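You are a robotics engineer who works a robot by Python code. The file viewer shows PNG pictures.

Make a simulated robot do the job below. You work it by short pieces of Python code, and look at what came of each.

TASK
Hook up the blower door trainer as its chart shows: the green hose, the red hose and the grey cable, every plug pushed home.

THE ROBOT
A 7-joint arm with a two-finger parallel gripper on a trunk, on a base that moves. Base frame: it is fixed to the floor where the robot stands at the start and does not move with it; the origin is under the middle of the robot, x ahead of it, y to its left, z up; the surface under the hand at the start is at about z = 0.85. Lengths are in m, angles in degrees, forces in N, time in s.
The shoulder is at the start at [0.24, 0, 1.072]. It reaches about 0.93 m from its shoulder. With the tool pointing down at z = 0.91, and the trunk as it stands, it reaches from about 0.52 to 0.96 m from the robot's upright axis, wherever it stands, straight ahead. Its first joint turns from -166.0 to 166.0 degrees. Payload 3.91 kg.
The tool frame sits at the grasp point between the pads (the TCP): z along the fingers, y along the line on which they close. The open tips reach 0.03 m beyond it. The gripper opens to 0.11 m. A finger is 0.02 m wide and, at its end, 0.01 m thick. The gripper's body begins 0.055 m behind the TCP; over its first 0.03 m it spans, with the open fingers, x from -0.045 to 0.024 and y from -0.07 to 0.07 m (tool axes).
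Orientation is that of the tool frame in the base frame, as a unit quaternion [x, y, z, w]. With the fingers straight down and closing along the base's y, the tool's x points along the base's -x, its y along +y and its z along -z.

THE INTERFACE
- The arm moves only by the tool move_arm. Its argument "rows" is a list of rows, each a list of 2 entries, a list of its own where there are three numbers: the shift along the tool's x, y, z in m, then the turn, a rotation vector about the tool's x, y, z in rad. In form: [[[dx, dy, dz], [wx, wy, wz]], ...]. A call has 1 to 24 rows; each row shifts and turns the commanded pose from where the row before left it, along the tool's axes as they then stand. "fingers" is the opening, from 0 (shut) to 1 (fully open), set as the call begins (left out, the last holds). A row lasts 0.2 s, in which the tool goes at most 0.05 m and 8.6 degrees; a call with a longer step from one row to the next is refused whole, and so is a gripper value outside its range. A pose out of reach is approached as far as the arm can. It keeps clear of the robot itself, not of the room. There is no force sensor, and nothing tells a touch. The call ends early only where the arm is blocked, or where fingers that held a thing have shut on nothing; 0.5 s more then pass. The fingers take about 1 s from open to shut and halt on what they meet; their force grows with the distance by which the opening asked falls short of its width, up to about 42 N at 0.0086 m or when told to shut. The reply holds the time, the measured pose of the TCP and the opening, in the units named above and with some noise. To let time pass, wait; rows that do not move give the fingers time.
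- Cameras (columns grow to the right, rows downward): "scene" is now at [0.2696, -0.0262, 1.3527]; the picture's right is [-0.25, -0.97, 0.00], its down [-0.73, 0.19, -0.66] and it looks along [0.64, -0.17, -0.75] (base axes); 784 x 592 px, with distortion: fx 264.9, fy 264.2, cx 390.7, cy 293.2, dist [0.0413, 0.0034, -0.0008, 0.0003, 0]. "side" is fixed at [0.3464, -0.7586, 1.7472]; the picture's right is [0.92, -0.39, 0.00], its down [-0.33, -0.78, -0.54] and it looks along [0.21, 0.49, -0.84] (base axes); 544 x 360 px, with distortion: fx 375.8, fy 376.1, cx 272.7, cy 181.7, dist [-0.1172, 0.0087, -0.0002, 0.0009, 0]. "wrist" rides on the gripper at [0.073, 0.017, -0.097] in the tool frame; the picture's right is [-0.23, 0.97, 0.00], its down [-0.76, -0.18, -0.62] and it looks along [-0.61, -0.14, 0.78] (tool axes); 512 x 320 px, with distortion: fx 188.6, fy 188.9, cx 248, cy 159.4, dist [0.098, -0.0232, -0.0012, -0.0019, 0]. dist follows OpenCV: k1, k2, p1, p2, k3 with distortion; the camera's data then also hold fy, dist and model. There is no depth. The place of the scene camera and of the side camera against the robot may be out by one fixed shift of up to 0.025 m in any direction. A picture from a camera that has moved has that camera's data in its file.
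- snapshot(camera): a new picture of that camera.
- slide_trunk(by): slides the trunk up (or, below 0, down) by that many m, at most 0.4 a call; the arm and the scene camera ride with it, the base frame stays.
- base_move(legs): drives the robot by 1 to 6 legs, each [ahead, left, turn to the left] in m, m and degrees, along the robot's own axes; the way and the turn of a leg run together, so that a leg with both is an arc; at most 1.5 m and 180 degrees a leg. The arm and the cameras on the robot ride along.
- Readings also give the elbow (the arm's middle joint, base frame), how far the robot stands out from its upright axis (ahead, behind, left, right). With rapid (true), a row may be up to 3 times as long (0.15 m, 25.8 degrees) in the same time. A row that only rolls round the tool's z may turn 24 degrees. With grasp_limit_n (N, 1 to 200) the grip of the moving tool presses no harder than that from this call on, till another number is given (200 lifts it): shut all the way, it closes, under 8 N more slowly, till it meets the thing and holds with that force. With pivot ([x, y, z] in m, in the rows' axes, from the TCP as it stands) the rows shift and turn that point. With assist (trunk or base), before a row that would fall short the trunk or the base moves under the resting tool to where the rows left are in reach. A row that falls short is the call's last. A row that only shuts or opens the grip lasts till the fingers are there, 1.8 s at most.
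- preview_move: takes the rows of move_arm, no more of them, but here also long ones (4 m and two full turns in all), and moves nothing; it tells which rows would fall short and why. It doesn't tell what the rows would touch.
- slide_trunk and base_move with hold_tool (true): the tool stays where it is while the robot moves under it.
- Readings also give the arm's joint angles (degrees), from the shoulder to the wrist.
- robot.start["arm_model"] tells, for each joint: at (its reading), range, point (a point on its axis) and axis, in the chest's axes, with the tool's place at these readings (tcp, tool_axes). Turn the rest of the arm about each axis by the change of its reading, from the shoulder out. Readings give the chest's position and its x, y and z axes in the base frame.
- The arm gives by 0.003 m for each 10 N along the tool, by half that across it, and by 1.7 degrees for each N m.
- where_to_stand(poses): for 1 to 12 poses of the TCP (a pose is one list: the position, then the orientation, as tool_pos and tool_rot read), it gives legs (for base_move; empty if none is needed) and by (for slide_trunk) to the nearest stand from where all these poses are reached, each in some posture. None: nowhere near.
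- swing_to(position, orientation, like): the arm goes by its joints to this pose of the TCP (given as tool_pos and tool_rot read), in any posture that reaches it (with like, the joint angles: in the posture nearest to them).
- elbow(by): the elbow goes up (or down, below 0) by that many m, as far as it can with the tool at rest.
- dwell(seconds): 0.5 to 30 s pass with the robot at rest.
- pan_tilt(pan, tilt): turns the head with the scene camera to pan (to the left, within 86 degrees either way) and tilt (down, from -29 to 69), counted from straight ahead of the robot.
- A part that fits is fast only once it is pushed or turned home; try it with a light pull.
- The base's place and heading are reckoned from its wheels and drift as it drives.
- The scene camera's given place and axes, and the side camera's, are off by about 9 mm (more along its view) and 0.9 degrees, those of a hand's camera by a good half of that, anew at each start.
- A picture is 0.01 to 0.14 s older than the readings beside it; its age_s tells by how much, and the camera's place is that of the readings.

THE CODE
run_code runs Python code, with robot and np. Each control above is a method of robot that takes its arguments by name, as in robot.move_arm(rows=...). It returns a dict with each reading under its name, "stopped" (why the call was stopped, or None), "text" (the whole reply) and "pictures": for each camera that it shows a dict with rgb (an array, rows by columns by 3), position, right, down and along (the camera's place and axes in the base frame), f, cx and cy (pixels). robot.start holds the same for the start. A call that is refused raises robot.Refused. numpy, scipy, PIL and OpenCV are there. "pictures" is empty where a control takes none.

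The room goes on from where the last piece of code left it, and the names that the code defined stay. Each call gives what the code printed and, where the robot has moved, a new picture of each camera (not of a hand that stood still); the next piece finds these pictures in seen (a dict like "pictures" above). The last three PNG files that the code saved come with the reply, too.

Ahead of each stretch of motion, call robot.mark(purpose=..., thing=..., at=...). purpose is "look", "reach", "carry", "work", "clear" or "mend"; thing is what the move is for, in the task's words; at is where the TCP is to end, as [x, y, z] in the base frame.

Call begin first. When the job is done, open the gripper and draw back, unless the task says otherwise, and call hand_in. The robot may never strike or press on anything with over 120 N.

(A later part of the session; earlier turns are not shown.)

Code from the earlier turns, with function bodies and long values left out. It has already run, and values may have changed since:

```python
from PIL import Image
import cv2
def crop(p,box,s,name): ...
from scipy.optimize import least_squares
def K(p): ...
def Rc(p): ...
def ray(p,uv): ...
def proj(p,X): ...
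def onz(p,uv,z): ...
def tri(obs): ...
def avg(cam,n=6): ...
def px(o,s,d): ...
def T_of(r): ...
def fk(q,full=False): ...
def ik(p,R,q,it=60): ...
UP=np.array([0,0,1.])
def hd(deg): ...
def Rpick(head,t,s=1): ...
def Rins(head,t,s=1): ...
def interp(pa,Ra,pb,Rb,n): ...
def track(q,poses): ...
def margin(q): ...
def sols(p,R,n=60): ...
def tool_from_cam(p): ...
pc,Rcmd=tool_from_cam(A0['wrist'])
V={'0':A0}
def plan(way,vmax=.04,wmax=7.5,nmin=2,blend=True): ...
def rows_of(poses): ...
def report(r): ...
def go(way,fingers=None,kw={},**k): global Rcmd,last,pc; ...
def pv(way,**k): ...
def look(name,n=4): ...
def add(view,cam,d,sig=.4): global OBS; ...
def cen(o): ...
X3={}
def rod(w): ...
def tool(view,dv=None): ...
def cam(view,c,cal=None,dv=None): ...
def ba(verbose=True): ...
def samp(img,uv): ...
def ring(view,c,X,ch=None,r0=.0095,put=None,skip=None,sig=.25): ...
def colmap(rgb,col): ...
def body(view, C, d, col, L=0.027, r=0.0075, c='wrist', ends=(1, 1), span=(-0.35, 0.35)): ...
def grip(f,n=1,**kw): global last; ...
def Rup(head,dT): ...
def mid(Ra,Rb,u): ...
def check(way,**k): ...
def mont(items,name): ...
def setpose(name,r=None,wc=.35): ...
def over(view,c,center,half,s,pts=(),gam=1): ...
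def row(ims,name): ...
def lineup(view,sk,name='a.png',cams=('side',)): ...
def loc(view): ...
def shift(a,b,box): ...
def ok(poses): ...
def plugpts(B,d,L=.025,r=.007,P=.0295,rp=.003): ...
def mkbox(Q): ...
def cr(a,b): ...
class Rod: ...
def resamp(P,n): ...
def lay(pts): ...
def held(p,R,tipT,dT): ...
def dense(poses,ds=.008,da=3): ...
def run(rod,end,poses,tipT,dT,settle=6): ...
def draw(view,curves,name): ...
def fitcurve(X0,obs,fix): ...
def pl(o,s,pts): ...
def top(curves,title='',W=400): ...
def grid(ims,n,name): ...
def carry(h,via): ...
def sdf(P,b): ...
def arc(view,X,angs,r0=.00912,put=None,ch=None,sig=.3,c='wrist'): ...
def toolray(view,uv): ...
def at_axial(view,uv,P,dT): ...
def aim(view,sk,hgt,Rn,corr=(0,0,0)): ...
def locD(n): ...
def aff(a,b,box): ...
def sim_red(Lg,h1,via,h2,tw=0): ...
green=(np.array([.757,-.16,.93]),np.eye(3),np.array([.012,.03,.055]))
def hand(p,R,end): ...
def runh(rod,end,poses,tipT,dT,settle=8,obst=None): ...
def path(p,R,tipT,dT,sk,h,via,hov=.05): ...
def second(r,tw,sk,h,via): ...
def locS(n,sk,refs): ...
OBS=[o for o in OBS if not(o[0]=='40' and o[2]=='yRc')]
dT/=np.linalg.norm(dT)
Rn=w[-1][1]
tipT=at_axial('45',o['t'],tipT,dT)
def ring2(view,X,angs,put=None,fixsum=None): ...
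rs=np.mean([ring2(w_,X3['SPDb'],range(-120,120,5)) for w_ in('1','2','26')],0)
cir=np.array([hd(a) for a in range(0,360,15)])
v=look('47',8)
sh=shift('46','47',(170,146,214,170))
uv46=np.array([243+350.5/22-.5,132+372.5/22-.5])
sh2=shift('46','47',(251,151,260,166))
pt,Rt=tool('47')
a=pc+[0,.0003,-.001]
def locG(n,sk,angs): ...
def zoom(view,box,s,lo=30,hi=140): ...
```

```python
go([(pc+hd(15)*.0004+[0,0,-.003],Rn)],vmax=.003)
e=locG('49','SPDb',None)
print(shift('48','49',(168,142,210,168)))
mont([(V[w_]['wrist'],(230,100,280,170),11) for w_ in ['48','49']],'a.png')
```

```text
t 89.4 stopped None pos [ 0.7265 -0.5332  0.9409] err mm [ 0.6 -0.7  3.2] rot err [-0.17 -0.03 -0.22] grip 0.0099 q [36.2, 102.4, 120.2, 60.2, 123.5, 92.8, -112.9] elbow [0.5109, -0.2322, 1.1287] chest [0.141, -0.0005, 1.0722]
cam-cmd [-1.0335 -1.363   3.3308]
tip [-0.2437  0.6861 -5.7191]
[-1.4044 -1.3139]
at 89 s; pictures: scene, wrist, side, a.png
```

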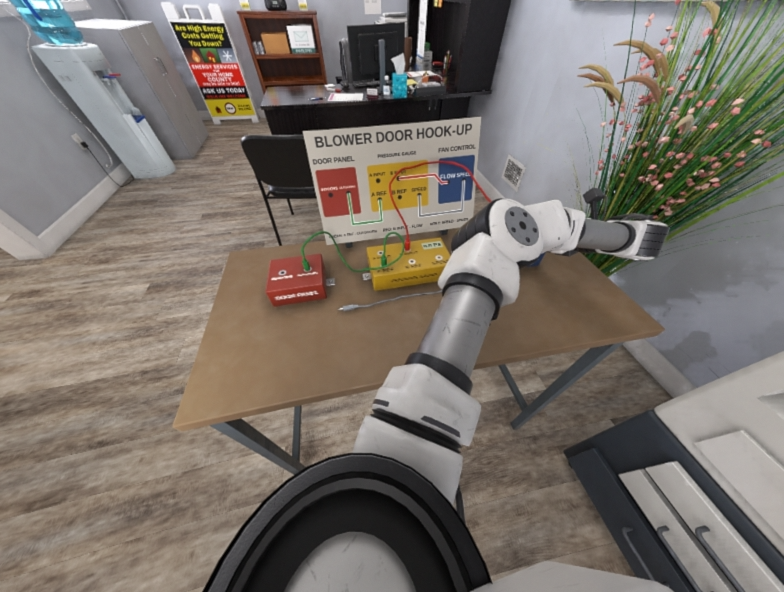

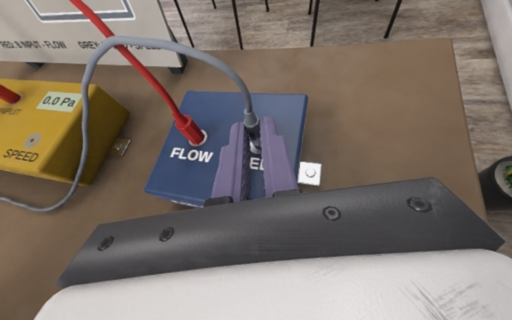

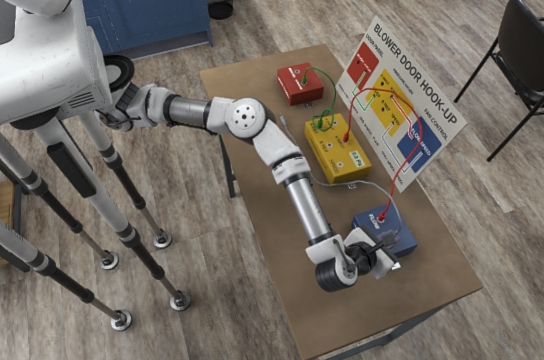

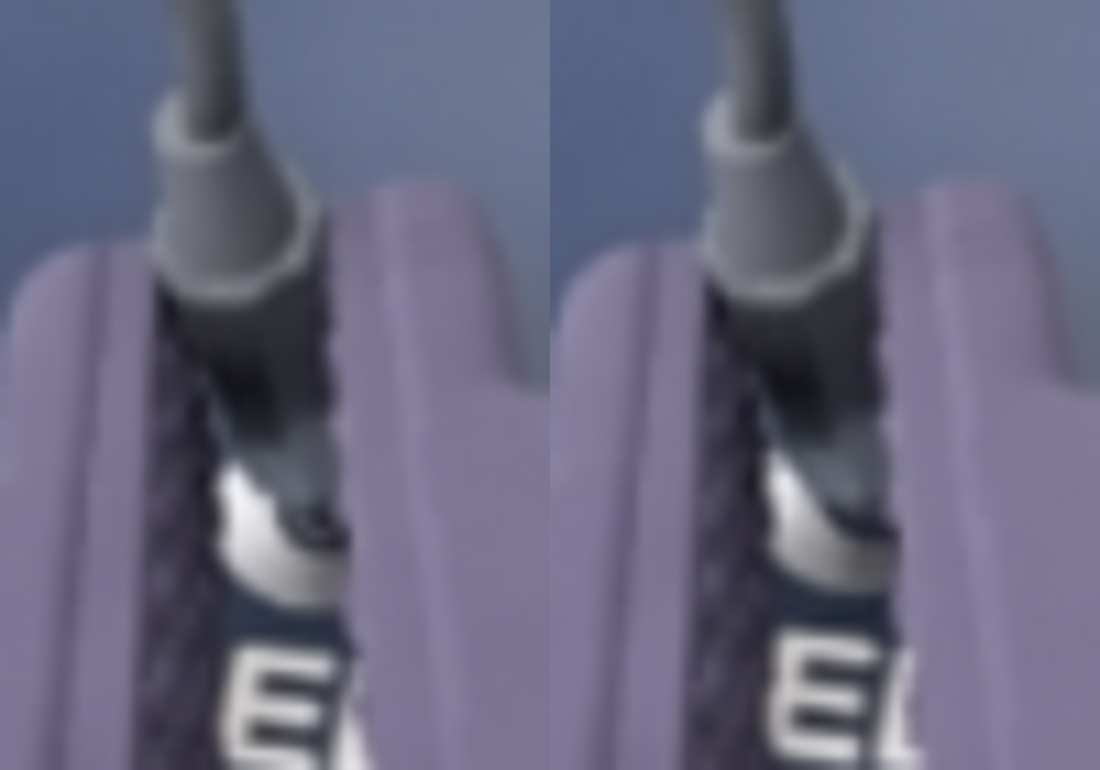

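```python
a=pc+[0,0,-.009]
go([(a,Rn),(a+hd(15)*.0006+[0,0,-.003],Rn)],vmax=.004,blend=False)
e=locG('50','SPDb',None)
def adv(a,b,C,half=(.012,.02)):
    # hand displacement between two views from the box-top print
    g=np.array([[C[0]+x,C[1]+y,C[2]] for x in np.linspace(-half[0],half[0],30) for y in np.linspace(-half[1],half[1],50)])
    p=cam(a,'wrist');f=lambda w:cv2.GaussianBlur(V[w]['wrist']['rgb'].mean(2),(0,0),.8)
    nz=lambda x:(x-x.mean())/x.std();A=nz(samp(f(a),proj(p,g)));Ib=f(b)
    r=lambda x:nz(samp(Ib,proj(p,g-np.array(x)*1e-3)))-A
    z=min(np.arange(-16,3,.1),key=lambda z:(r([0,0,z])**2).sum());s=least_squares(r,[.01,.01,z],diff_step=1e-2)
    print('down only',round(z,1),'free',s.x.round(2));return z
adv('49','50',X3['FLOW']+[-.019,.004,0],(.007,.02))
mont([(V[w_]['wrist'],(230,100,280,170),11) for w_ in ['49','50']],'a.png')
```

```text
t 90.6 stopped None pos [ 0.7253 -0.5348  0.9315] err mm [-1.2 -2.4  5.8] rot err [-0.14 -0.7  -0.12] grip 0.0099 q [36.7, 101.4, 120.7, 59.6, 124.3, 92.7, -113.6] elbow [0.5098, -0.2363, 1.1285] chest [0.1382, 0.0004, 1.0727]
cam-cmd [-1.2549 -1.9066  6.3313]
tip [  0.4847   0.2951 -14.4779]
down only -8.3 free [-0.32 -0.16 -7.91]
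at 91 s; pictures: scene, wrist, side, a.png
```

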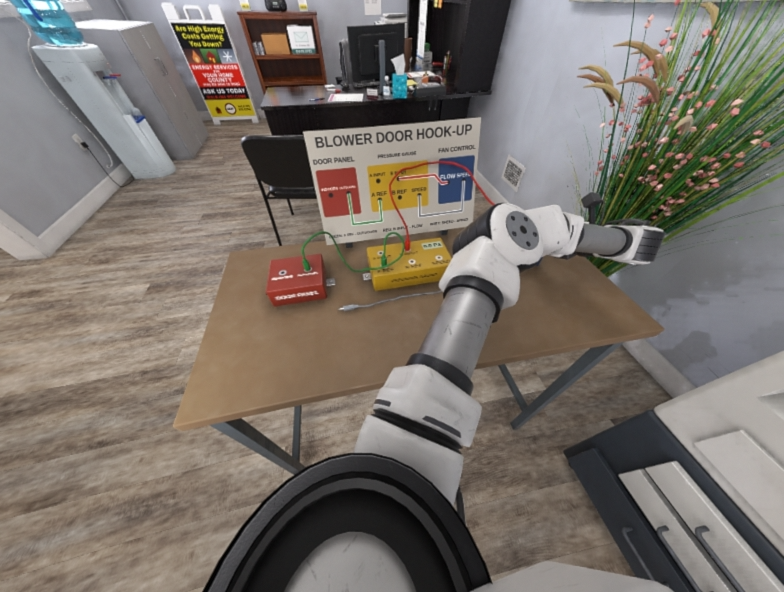

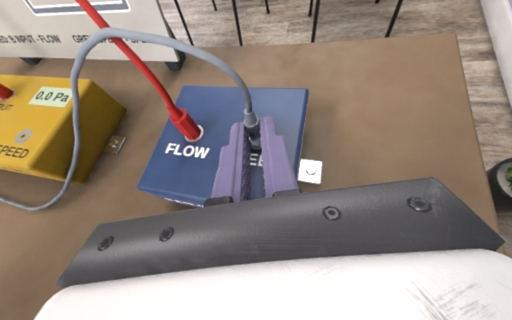

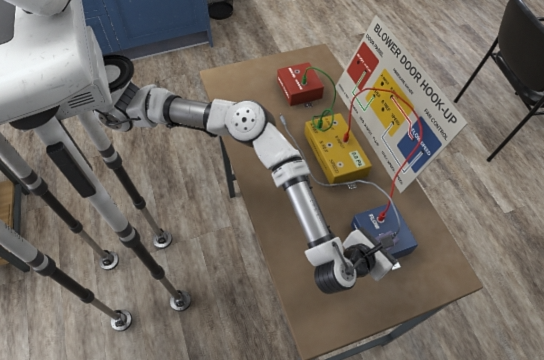

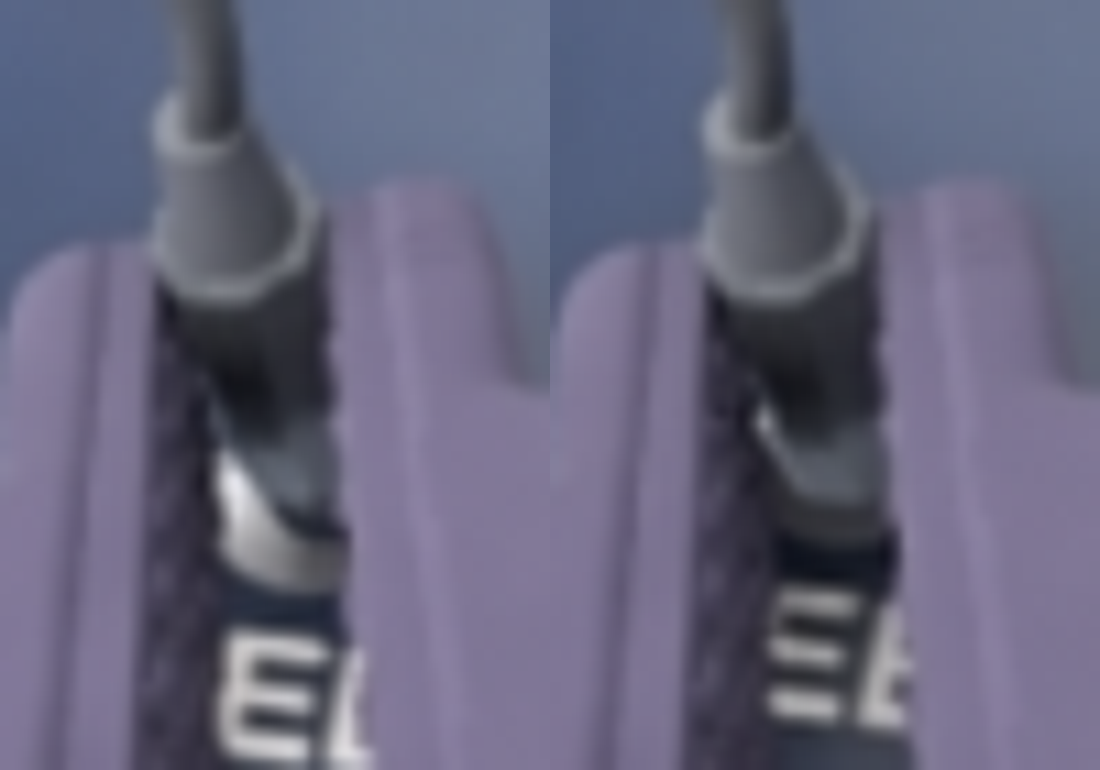

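```python
go([(pc+hd(15)*.0003+[0,0,-.0018],Rn)],vmax=.003)
e=locG('51','SPDb',None);z=adv('50','51',X3['FLOW']+[-.019,.004,0],(.007,.02))
if z>-.5:
    tgt=pc-hd(15)*.0012+[0,0,.0085]
    robot.mark(purpose='work',thing='light pull on grey cable plug in fan control SPEED',at=tgt.tolist())
    go([(tgt,Rn)],vmax=.006)
    e=locG('52','SPDb',None);z=adv('51','52',X3['FLOW']+[-.019,.004,0],(.007,.02))
    mont([(V['52']['wrist'],(230,100,280,170),8),(V['52']['scene'],(320,270,400,330),9)],'a.png')
```

```text
t 91.3 stopped None pos [ 0.7251 -0.5347  0.9313] err mm [-1.7 -2.4  7.4] rot err [-0.21 -0.96 -0.18] grip 0.0099 q [36.6, 101.4, 120.7, 59.8, 124.5, 92.7, -113.8] elbow [0.5098, -0.2363, 1.1285] chest [0.1382, 0.0003, 1.0727]
cam-cmd [-1.8789 -2.3837  8.1868]
tip [  0.3577  -0.109  -14.2861]
down only -0.1 free [ 0.04  0.06 -0.19]
t 92.3 stopped None pos [ 0.7254 -0.5346  0.9316] err mm [-0.3 -2.  -0.8] rot err [-0.27 -0.3  -0.44] grip 0.0099 q [36.3, 101.8, 120.4, 60.3, 124.1, 92.6, -113.6] elbow [0.5113, -0.2335, 1.1286] chest [0.1406, -0.0005, 1.0724]
cam-cmd [-1.5285 -0.961  -0.334 ]
tip [ -0.8757   0.9423 -14.5964]
down only 0.3 free [ 0.35  0.21 -0.11]
at 92 s; pictures: scene, wrist, side, a.png
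```

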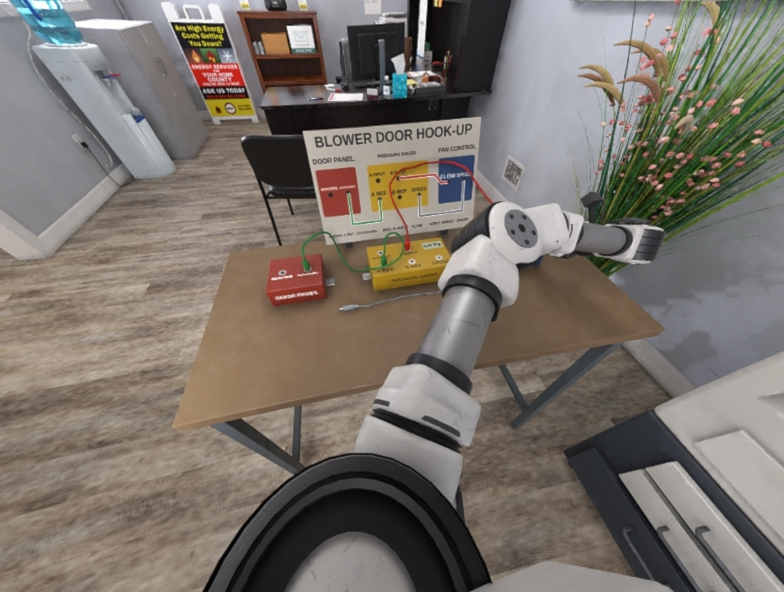

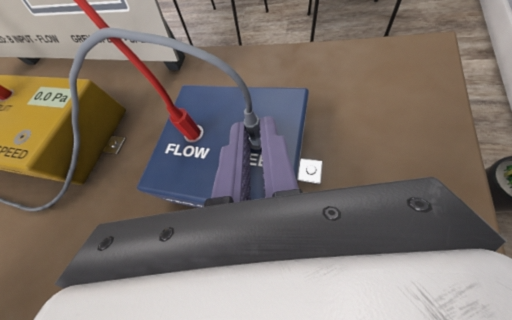

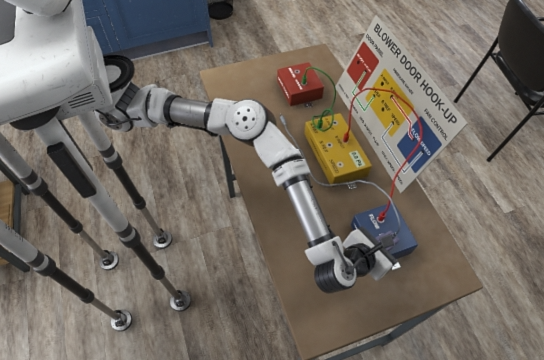

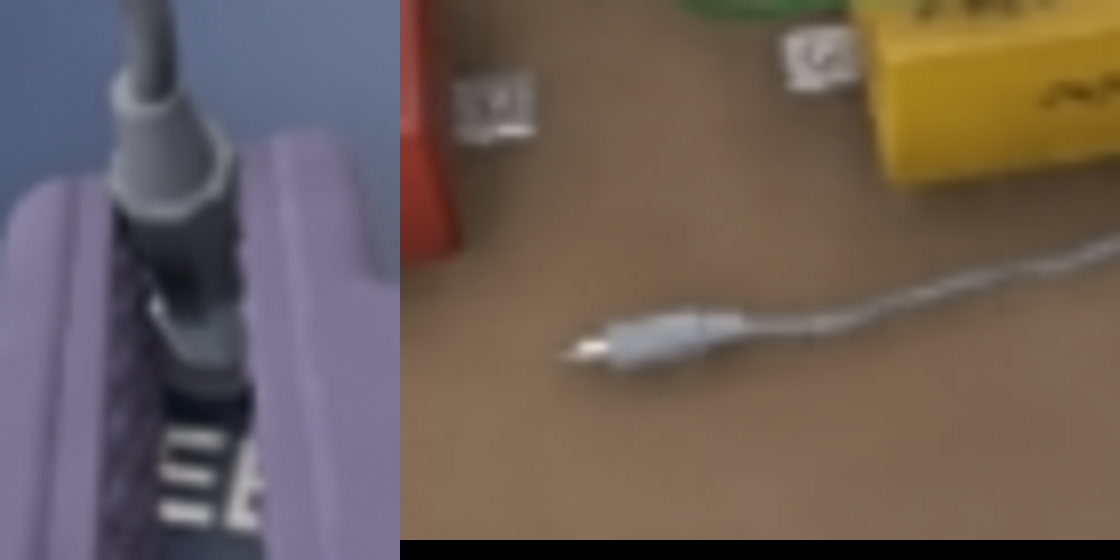

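```python
tipY,dY=tipT.copy(),dT.copy()
o=px((320,270),9,dict(t=(560-400,356),c=(653-400,339),b=(697-400,332)))
add('52','scene',dict(yL2t=o['t'],yL2b=o['b']),.5)
c=cam('52','scene');a=onz(c,o['c'],.8575);b=onz(c,o['t'],.857);h=np.degrees(np.arctan2(*(b-a)[1::-1]));print(a,b,h)
R=Rpick(h,25,-1);G=a+hd(h)*.0;G[2]=.8557
p=G-.03*R[:,2]+.045*UP
way=[(pc-.07*Rcmd[:,2],Rcmd),([.61,-.46,1.02],mid(Rcmd,R,.15)),([.615,-.2,1.03],mid(Rcmd,R,.65)),(p+[-.01,-.02,.06],mid(Rcmd,R,.96)),(p,R)]
check(way,vmax=.045)
if ok(way+[(G-.03*R[:,2],R)]):
    robot.mark(purpose='clear',thing='grey cable plug in fan control SPEED',at=pc.tolist())
    grip(.26)
    robot.mark(purpose='reach',thing='grey cable, left plug',at=(G-.03*R[:,2]).tolist())
    go(way,vmax=.045)
    v=look('53');setpose('53',wc=.25);print((tool_from_cam(v['wrist'])[0]-pc)*1e3)
    crop(v['wrist'],(200,30,290,130),10,'a.png')
    row([over('53','wrist',X3['DR']+.012*UP,(35,35),10),over('53','side',X3['SPDb']+.02*UP,(25,25),14)],'b.png')
```

```text
[ 0.6797 -0.0271  0.8575] [ 0.6809 -0.0023  0.857 ] 87.17086994494699
0 [ 0.738 -0.529  0.899] [  37.  102.  120.   61.  123.   94. -114.] 0.0
3 [ 0.657 -0.491  0.953] [  29.  113.  112.   84.  115.  101. -112.] 0.0
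6 [ 0.626 -0.396  0.977] [ 10. 121. 101. 106. 103.  96. -97.] 0.0
9 [ 0.62  -0.303  0.981] [ -9. 123.  91. 117.  93.  89. -73.] 0.0
12 [ 0.617 -0.209  0.986] [-26. 120.  83. 121.  83.  89. -45.] 0.0
15 [ 0.634 -0.121  0.978] [-36. 116.  82. 120.  78.  94. -16.] 0.0
18 [ 0.663 -0.04   0.96 ] [-40. 113.  88. 115.  78. 101.  12.] 0.0
21 [ 0.681 -0.     0.9  ] [-40. 109.  96. 113.  84. 100.  22.] 0.0
end 21 [-40. 109.  96. 113.  84. 100.  22.] 7.070852980618923e-07
every row is in reach
t 93.1 stopped None pos [ 0.7253 -0.532   0.932 ] err mm [-0.4  0.6 -0.4] rot err [-0.19 -0.03  0.04] grip 0.0289 q [36.0, 101.8, 120.4, 60.5, 123.9, 92.7, -113.6] elbow [0.5068, -0.2336, 1.1291] chest [0.1406, -0.0002, 1.0724]
t 97.9 stopped None pos [ 0.6794 -0.0394  0.9262] err mm [ 0.4  0.3 -1.7] rot err [-0.17  0.11  0.11] grip 0.0289 q [-40.6, 106.1, 94.6, 113.2, 86.0, 102.7, 22.3] elbow [0.5281, 0.2013, 1.1686] chest [0.1408, -0.0004, 1.072]
[ 1.3246  0.2137 -0.7205]
wrist box (np.int64(148), np.int64(165), np.int64(218), np.int64(235)) scale 10
side box (np.int64(368), np.int64(211), np.int64(418), np.int64(261)) scale 14
at 98 s; pictures: scene, wrist, side, a.png, b.png
```

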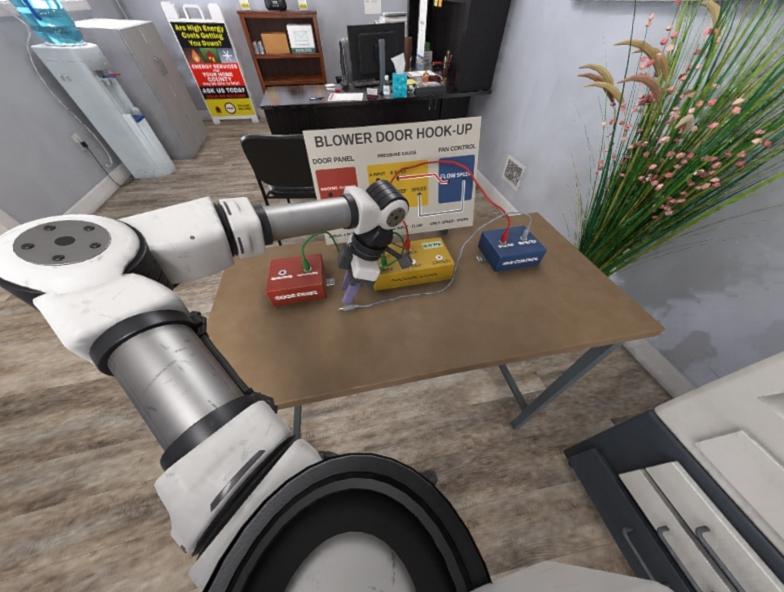

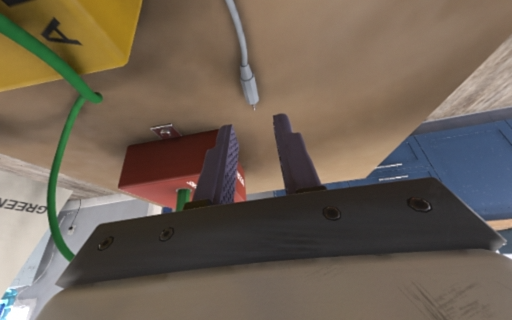

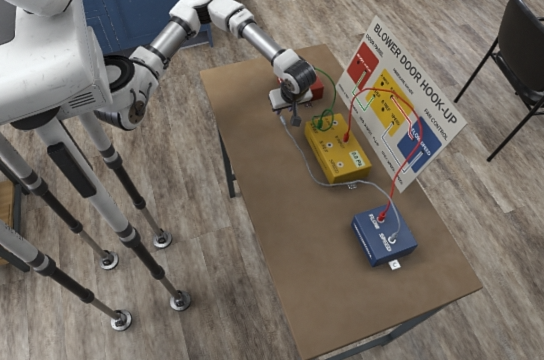

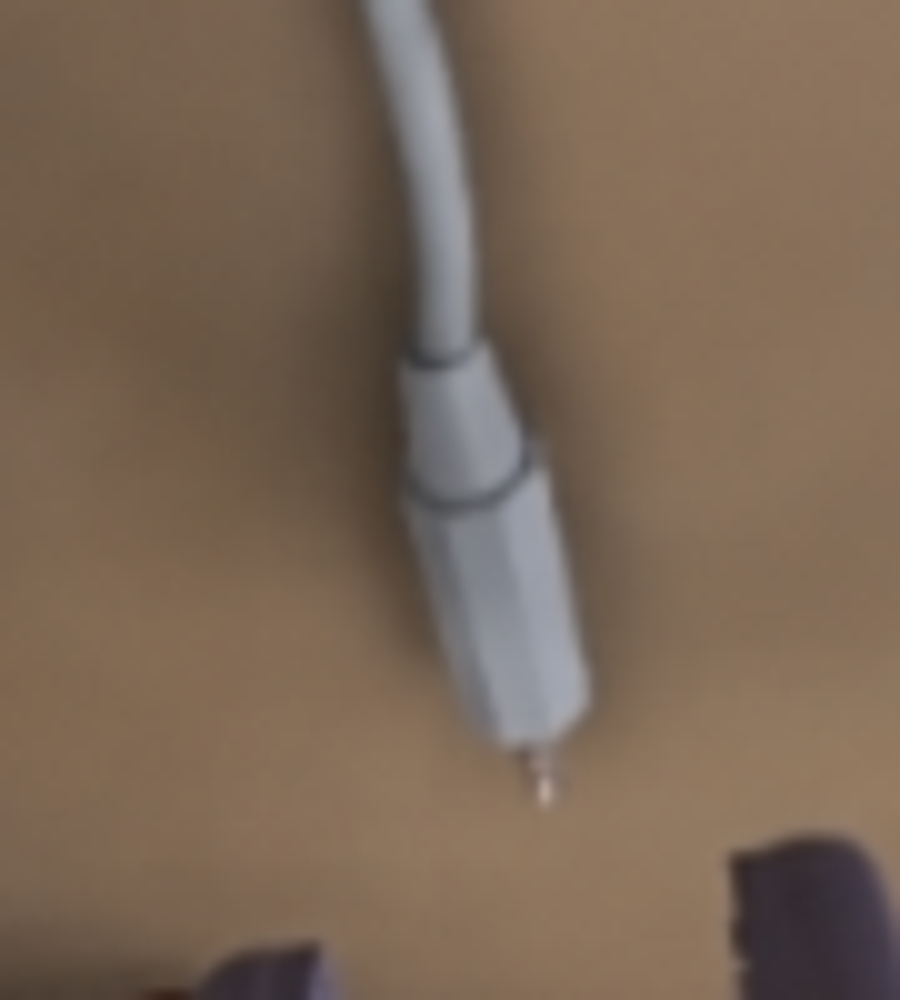

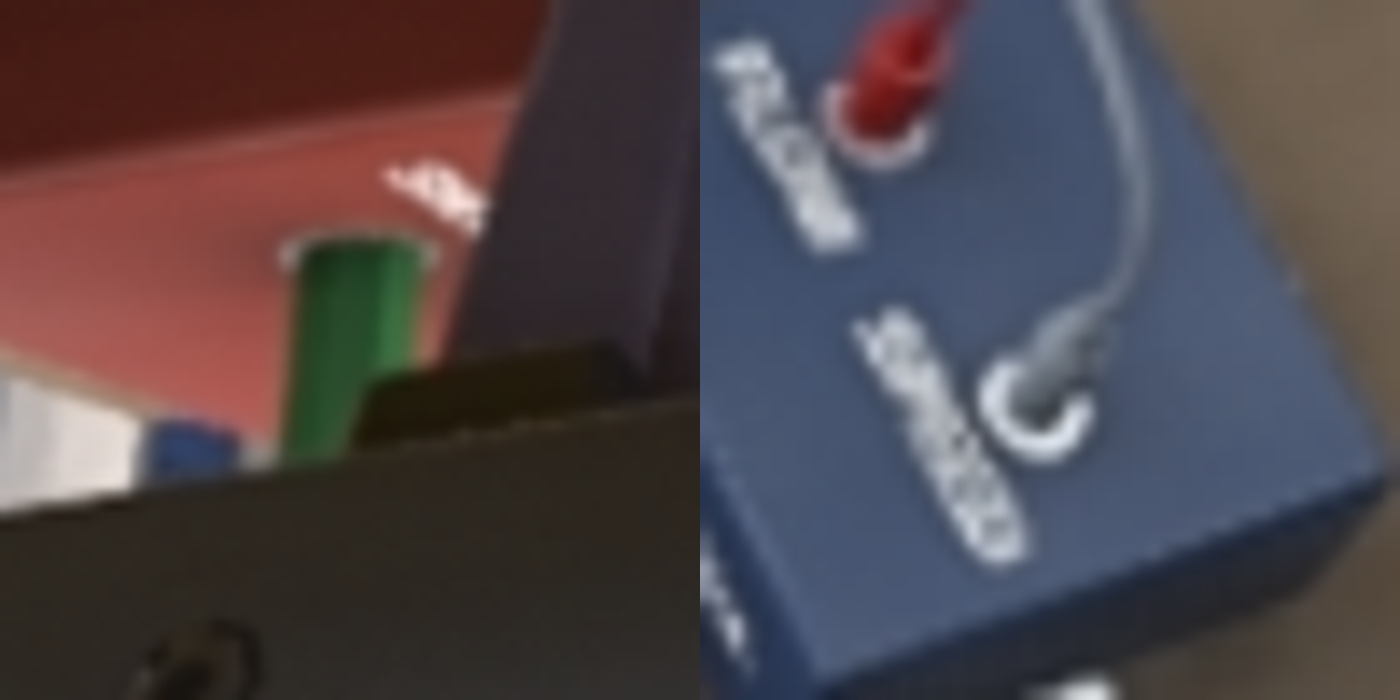

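```python
o=px((200,30),10,dict(b=(472,463),r=(445,348),t=(546,800)));add('53','wrist',dict(yL2t=o['t'],yL2b=o['b'],yL2r=o['r']),.4)
c=cam('53','wrist');B=onz(c,o['b'],.8575);Tp=onz(c,o['t'],.8568);d=Tp-B;h=np.degrees(np.arctan2(d[1],d[0]));print(B,Tp,np.linalg.norm(d),h)
assert np.linalg.norm(Tp-b)<.004
R=Rpick(h,25,-1);G=(Tp+B)/2-hd(h)*(.0268-.0202);G[2]=.8560
off=tool('53')[0]-pc;print(off)
go([(G-.03*R[:,2]-off*[.7,.7,0],R)],vmax=.022)
v=look('54');setpose('54',wc=.25);print((tool_from_cam(v['wrist'])[0]-pc)*1e3)
grip(0)
v=look('55',8);setpose('55',wc=.25)
mont([(V[w_]['wrist'],(230,100,280,160),13) for w_ in ['54','55']],'a.png')
```

```text
[ 0.6793 -0.0411  0.8575] [ 0.6824 -0.0011  0.8568] 0.040206442159524416 85.52102759128859
[ 0.001   0.0002 -0.0005]
t 99.1 stopped None pos [ 0.6799 -0.0429  0.8815] err mm [ 1.3 -2.5 -1.7] rot err [0.03 0.14 0.11] grip 0.0289 q [-39.4, 103.1, 99.3, 113.8, 90.7, 99.6, 21.8] elbow [0.5355, 0.1951, 1.1478] chest [0.1407, -0.0003, 1.072]
[ 1.6254 -0.3442 -0.002 ]
t 100.1 stopped None pos [ 0.6799 -0.0429  0.8815] err mm [ 1.3 -2.5 -1.7] rot err [-0.07  0.08  0.01] grip 0.0103 q [-39.4, 103.1, 99.3, 113.8, 90.7, 99.6, 21.8] elbow [0.5355, 0.1951, 1.1478] chest [0.1407, -0.0003, 1.072]
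at 100 s; pictures: scene, wrist, side, a.png
```

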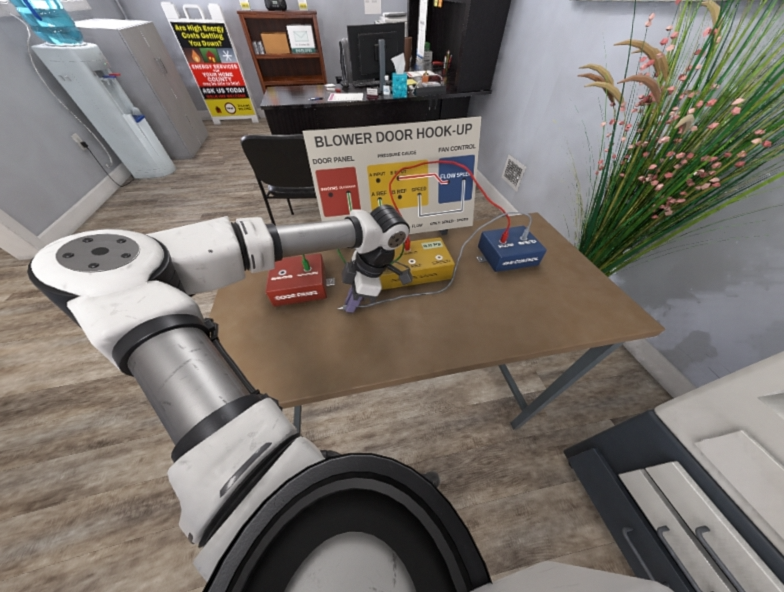

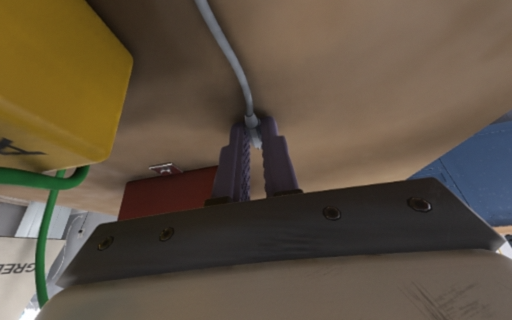

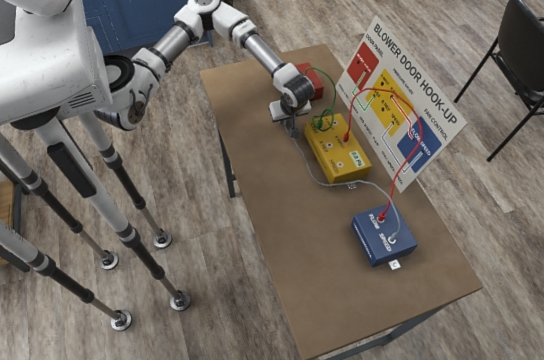

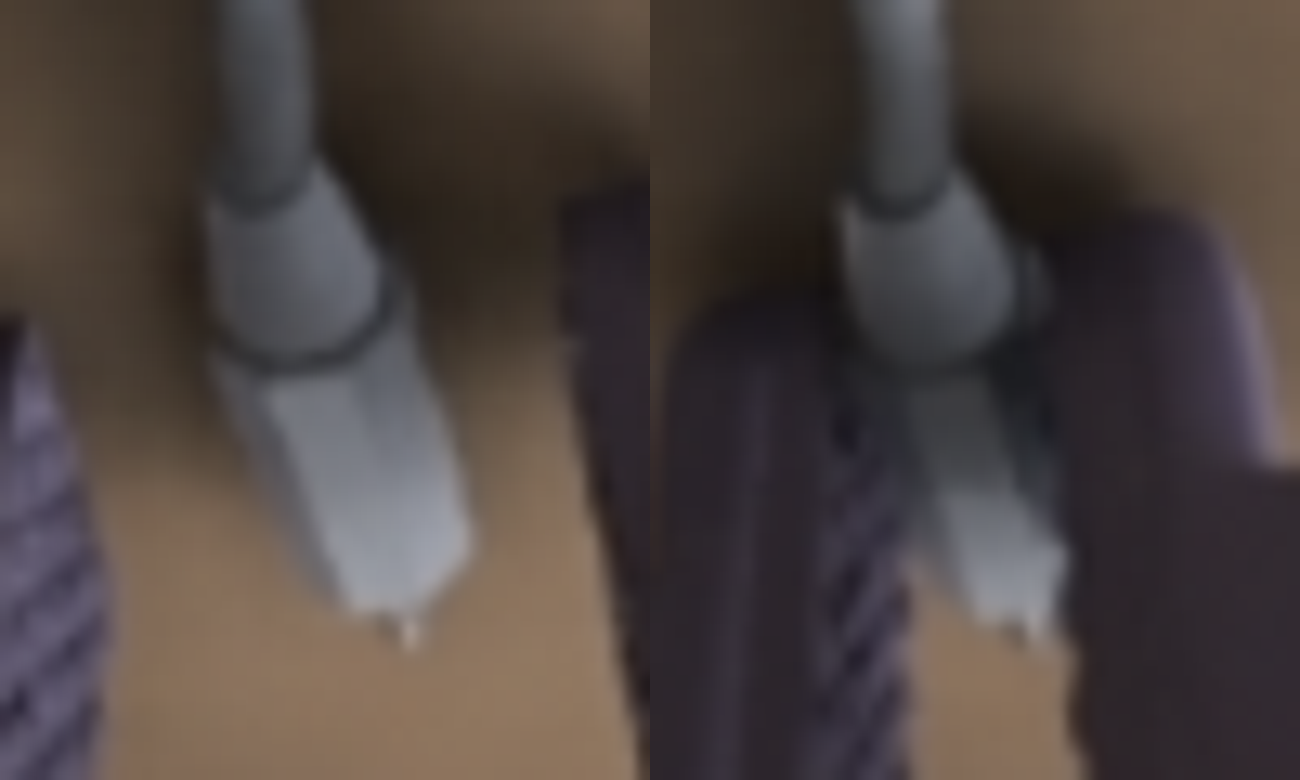

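```python
o=px((230,100),13,dict(t=(410,638),b=(305,301),r=(264,179)));add('54','wrist',dict(yL2t=o['t'],yL2b=o['b'],yL2r=o['r']),.4)
OBS=[o for o in OBS if o[0] not in('46',)]
ba(['yL2t','yL2b','SPD','SPDb'])
pt,Rt=tool('54');dT=Rt.T@hd(h);tipT=Rt.T@((X3['yL2t']+X3['yL2b']+.0403*hd(h))/2-pt)
o=px((230,100),13,dict(t=(389,640),b=(288,302),r=(246,182)))
bT=at_axial('55',o['b'],tipT-.0403*dT,dT);rT=at_axial('55',o['r'],tipT-.0503*dT,dT);tT=at_axial('55',o['t'],tipT,dT)
print('old',tipT,dT,'new',bT,tT,(tT-bT)/np.linalg.norm(tT-bT),(tT-rT)/np.linalg.norm(tT-rT),'clear',(tT-[-.01,0,.03])@dT)
tipT=tT.copy();dT=.4*dT+(tT-rT)/np.linalg.norm(tT-rT);dT/=np.linalg.norm(dT)
mont([(V['53']['scene'],(330,190,550,330),4),(V['53']['side'],(270,100,420,260),4)],'b.png')
e0=held(pt,Rt,tipT,dT);eS=(X3['SPDb']+.036*UP,UP,np.array([0,1.,0]))
uC=[(345,308),(361,306),(385,301),(400,297),(425,294),(441,291),(452,280),(458,258),(468,236),(490,219),(510,211),(526,214),(530,224),(524,237)]
uS=[(282,117),(286,128),(297,145),(305,161),(311,177),(320,184),(340,184),(358,182),(378,187),(393,199),(400,217),(399,230),(392,239)]
X0=resamp([[.68,-.034,.857],[.679,-.051,.857],[.68,-.2,.856],[.68,-.3,.865],[.73,-.36,.93],[.76,-.44,1.0],[.755,-.51,.99],eS[0],eS[0]-.017*UP],38)
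XY1=fitcurve(X0,[(cam('53','side'),uS),(cam('53','scene'),uC)],{1:np.array([.679,-.051,.857]),36:eS[0]})
obst=[green,(X3['BIN'],np.eye(3),np.array([.004,.004,.12])),(X3['FLOW']+[.01,.01,0],np.eye(3),np.array([.002,.002,.07]))]
ims=[];tf=tipT+.017*dT
for nm,via in[('low',[([.65,-.12,.96],.35),([.69,-.26,.97],.85)]),('mid',[([.65,-.08,1.02],.3),([.72,-.25,1.06],.8)]),('high',[([.66,-.07,1.06],.3),([.77,-.23,1.12],.75),([.77,-.28,1.02],1)])]:
  for h2 in(0,25):
    res=[]
    for Lg,tw in[(.07,0),(.09,-2),(.09,2),(.11,0),(.13,0)]:
        r=Rod(XY1,Lg);r.ends=[held(pc,Rcmd,tf,dT),eS];r.tw=tw;w=path(pc,Rcmd,tipT,dT,'SPD',h2,via,.035);w[-1]=(w[-1][0]+.016*UP,w[-1][1]);res.append(runh(r,0,w,tf,dT,3,obst).X)
    ims.append(top(res,f'{nm} {h2}',600))
grid(ims,2,'a.png')
```

```text
cost 70.3 n 231
wrist [-0.  -4.2 -0. ] [-0.24 -0.38 -0.46] [ 0.0023 -0.5934 -0.0331] sd [0.4 0.4 0.5]
scene [-3.5 -2.6  4. ] [ 0.39 -0.27  0.53] [-0.0007 -0.0986 -0.0131] sd [2.  1.4 2. ]
side [-8.4  1.1 -2.3] [ 0.34  0.09 -0.03] [-0.0013 -0.0883 -0.0047] sd [3.9 3.6 4. ]
SPD [ 0.7402 -0.2786  0.9067] [0.4 0.4 0.3]
SPDb [ 0.7506 -0.5274  0.9069] [0.5 0.3 0.5]
yL2t [ 0.6819 -0.0015  0.8571] [0.5 1.2 1. ]
yL2b [ 0.679  -0.0401  0.8569] [0.5 1.1 1.1]
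  big ('0', 'scene', 'yRc') [ 1.1 -0.2]
old [-0.0255  0.001   0.0406] [-0.9062 -0.0027  0.4229] new [0.0108 0.0002 0.0231] [-0.0252 -0.0004  0.0412] [-0.8934 -0.0144  0.4491] [-0.8969 -0.0072  0.4421] clear 0.018498309228651862
len 0.6168206720324044
12.200856180222313 0.6307823026817048
at 100 s; pictures: b.png, a.png
```

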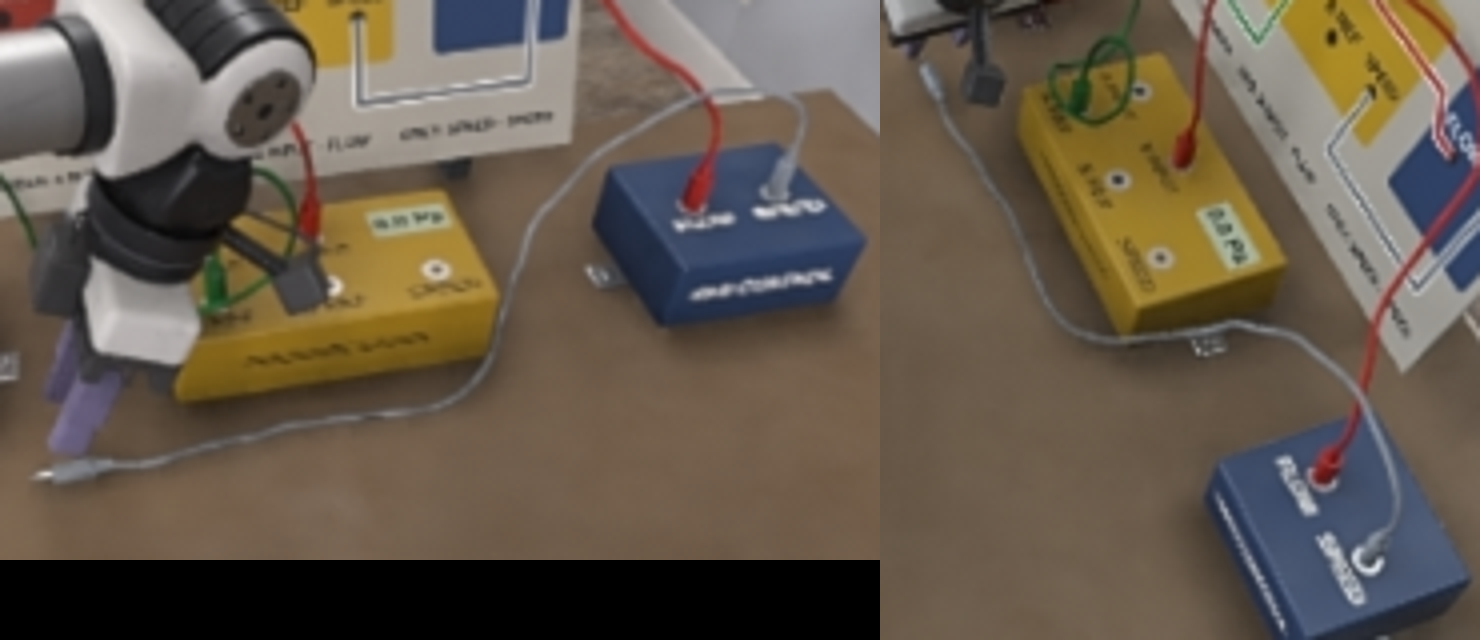

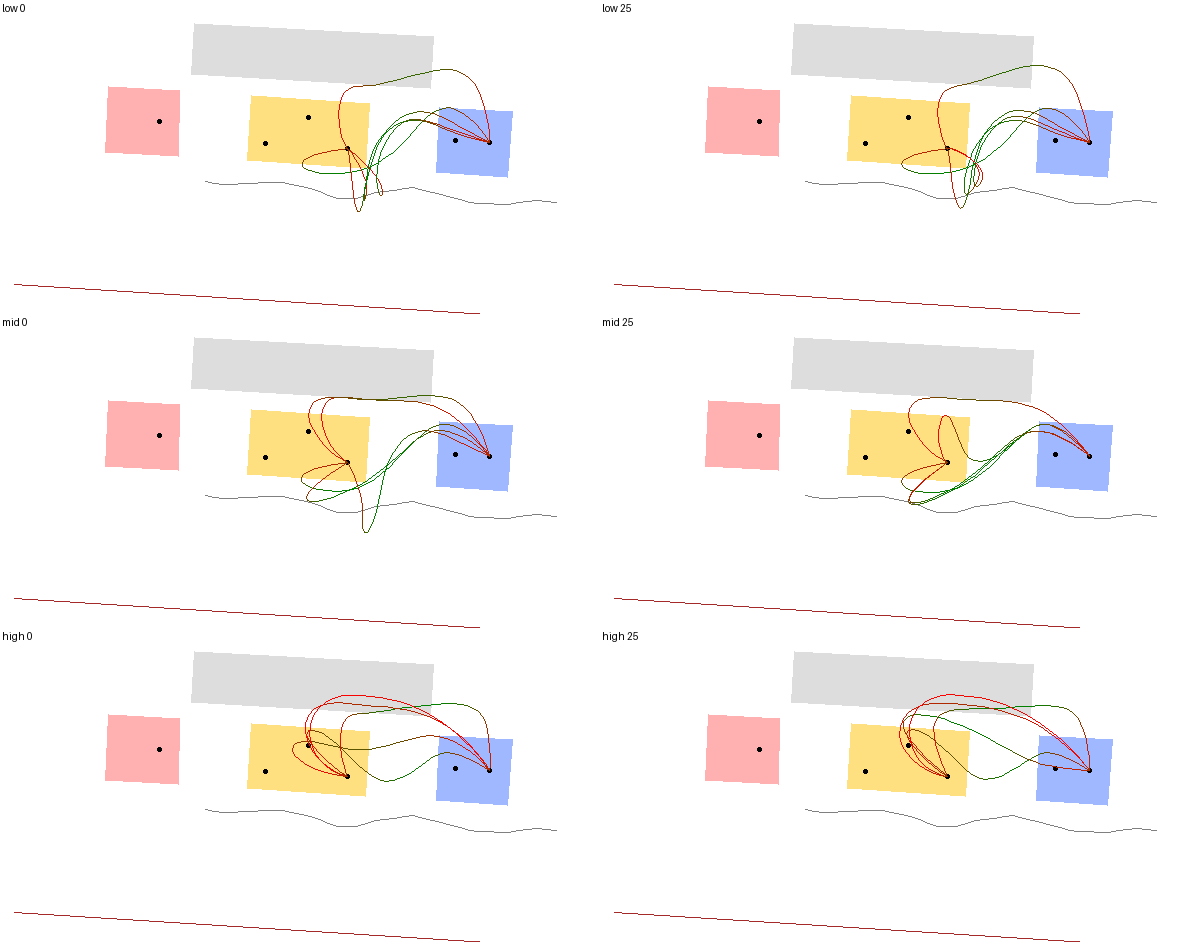

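```python
w=path(pc,Rcmd,tipT,dT,'SPD',10,[([.655,-.06,1.06],.3),([.76,-.23,1.12],.75),([.765,-.28,1.02],1)],.035);Rn=w[-1][1];way=w[1:-1];way[0]=(way[0][0]+[-.012,0,0],way[0][1])
check(way)
if ok(w[1:]):
    robot.mark(purpose='carry',thing='grey cable plug to SPEED on the pressure gauge',at=(X3['SPD']-Rn@tipT).tolist())
    go(way)
    v=look('56',8);setpose('56',wc=.2);print((tool_from_cam(v['wrist'])[0]-pc)*1e3)
    mont([(v['wrist'],(230,100,280,180),13)],'a.png')
```

```text
0 [ 0.679 -0.     0.87 ] [-40. 104.  98. 115.  89. 100.  22.] 0.0
3 [ 0.664 -0.02   0.957] [-44. 110.  85. 117.  81. 102.  12.] 0.0
6 [ 0.657 -0.054  1.042] [-48. 115.  71. 117.  76.  99.  -4.] 0.0
9 [ 0.685 -0.112  1.077] [-44. 118.  70. 114.  82.  93. -23.] 0.0
12 [ 0.725 -0.177  1.099] [-36. 122.  73. 111.  91.  87. -45.] 0.0
15 [ 0.759 -0.234  1.106] [-27. 124.  80. 108. 104.  86. -70.] 0.0
18 [ 0.764 -0.269  1.042] [ -16.  122.   94.  113.  121.   91. -103.] 0.0
21 [ 0.744 -0.279  0.955] [  -9.  115.  104.  117.  130.   97. -121.] 0.0
end 22 [  -8.  114.  106.  118.  131.   98. -122.] 5.678048559715452e-07
every row is in reach
t 105.2 stopped None pos [ 0.7146 -0.2831  0.9808] err mm [ 0.   0.2 -1.5] rot err [-0.16  0.13 -0.15] grip 0.0103 q [-10.6, 106.8, 100.6, 118.3, 136.8, 103.0, -117.0] elbow [0.5891, 0.0286, 1.1676] chest [0.1407, -0.0003, 1.0727]
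[-0.626  -0.3173 -0.8002]
at 105 s; pictures: scene, wrist, side, a.png
```

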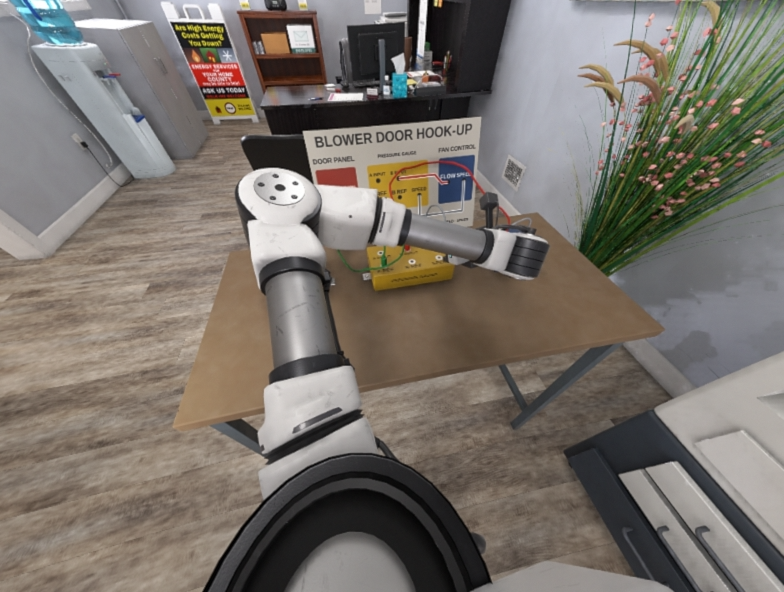

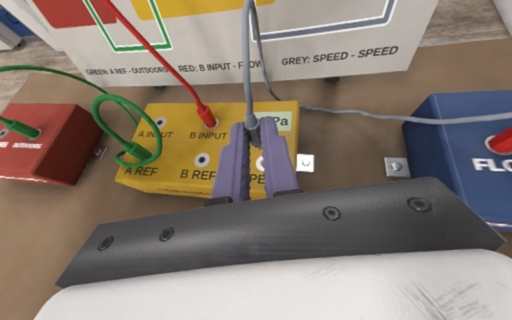

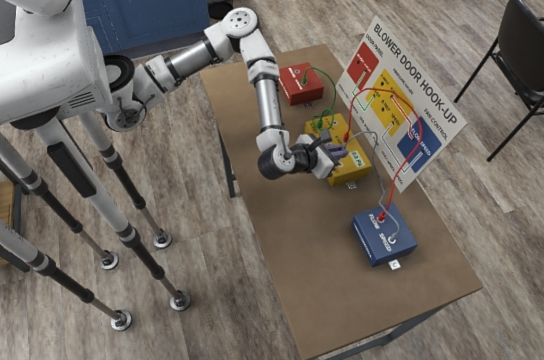

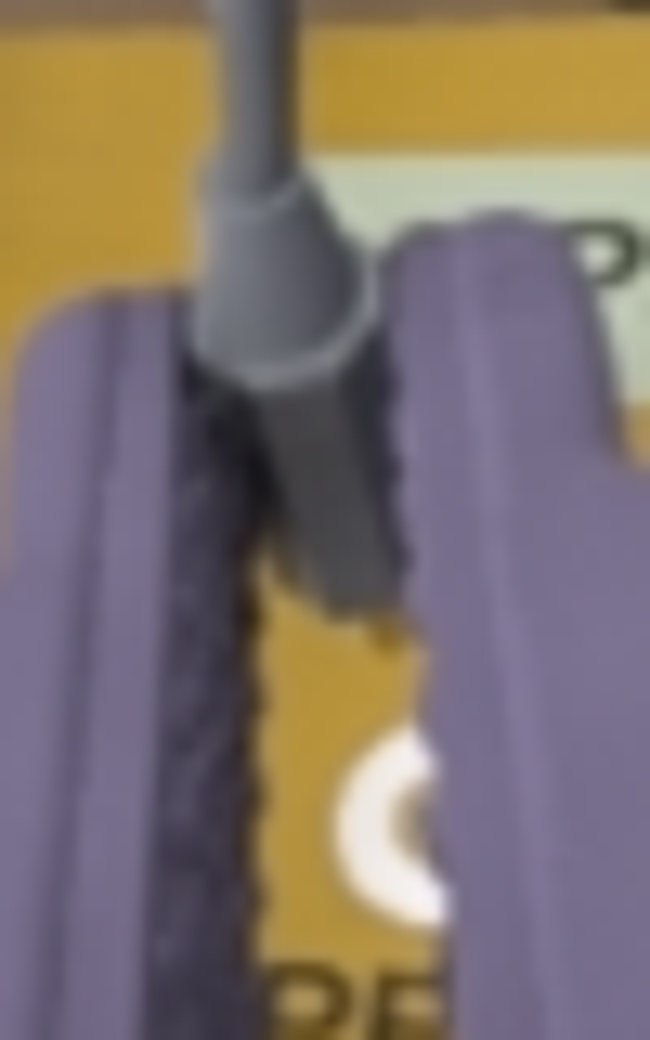

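```python
tipT=at_axial('56',px((230,100),13,dict(t=(392,639)))['t'],tipT,dT)
arc('56',X3['SPD'],range(30,180,4),put='SPD',sig=.2);ring('56','wrist',X3['BREF'],put='BREF',sig=.2)
ba(['SPD','BREF']);pt,Rt=tool('56');dlt=pt+Rt@tipT-X3['SPD'];print(dlt*1e3)
tipT=at_axial('56',px((230,100),13,dict(t=(392,639)))['t'],tipT,dT)
assert np.abs(dlt[:2]).max()<.004
go([aim('56','SPD',.004,Rn)],vmax=.02)
v=look('57',8);setpose('57',wc=.2);print((tool_from_cam(v['wrist'])[0]-pc)*1e3)
ring2('57',X3['SPD'],range(115,200,4),put='SPD',fixsum=rs.sum());ring('57','wrist',X3['BREF'],put='BREF',sig=.2)
loc('57');pt,Rt=tool('57');print((pt+Rt@tipT-X3['SPD'])*1e3)
pts=[(X3['SPD']+rs[0]*cir,'red'),(X3['SPD']+rs[1]*cir,'red'),(pt+Rt@tipT,'cyan'),(X3['SPD'],'blue')]
row([over('57','wrist',X3['SPD'],(16,16),22,pts),over('57','side',X3['SPD'],(12,16),22,pts[2:])],'a.png')
```

```text
arc 56 SPD [ 0.7407 -0.2788  0.9067] med 0.03 38 [263.8513 162.6674]
ring 56 wrist BREF [ 0.7452 -0.2069  0.9066] r 9.12 med 0.04 60 [201.531  159.4798]
cost 70.5 n 235
wrist [-0.  -4.3 -0. ] [-0.24 -0.37 -0.46] [ 0.0022 -0.5692 -0.0404] sd [0.4 0.4 0.5]
scene [-3.5 -2.6  4. ] [ 0.39 -0.27  0.53] [-0.0007 -0.1115 -0.0069] sd [2.  1.4 2. ]
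side [-8.3  1.1 -2.4] [ 0.34  0.08 -0.03] [-0.0013 -0.0869 -0.0103] sd [3.9 3.6 4. ]
BREF [ 0.7448 -0.2069  0.9067] [0.4 0.3 0.3]
SPD [ 0.7403 -0.2787  0.9067] [0.3 0.3 0.3]
  big ('0', 'scene', 'yRc') [ 1.1 -0.2]
[-0.9378 -0.5025 34.1032]
t 106.3 stopped None pos [ 0.7156 -0.2838  0.9521] err mm [ 0.1 -1.  -0.1] rot err [-0.06  0.13 -0.09] grip 0.0103 q [-9.1, 106.1, 105.1, 117.9, 138.4, 101.6, -120.3] elbow [0.5908, 0.0234, 1.1633] chest [0.1406, 0.0001, 1.0731]
[-1.6962 -1.0308  0.5845]
57 [ 0.7404 -0.2783  0.9067] [9.7267 3.8121] 0.07 [259.4409 150.7204]
ring 57 wrist BREF [ 0.744  -0.2071  0.9067] r 9.07 med 0.04 60 [189.3738 148.9114]
loc 57 tool-cmd mm [-1.63 -1.33  1.13] cost 6.0
[-0.755  -1.0762  5.9636]
wrist box (np.int64(244), np.int64(135), np.int64(276), np.int64(167)) scale 22
side box (np.int64(328), np.int64(148), np.int64(352), np.int64(180)) scale 22
at 106 s; pictures: scene, wrist, side, a.png
```

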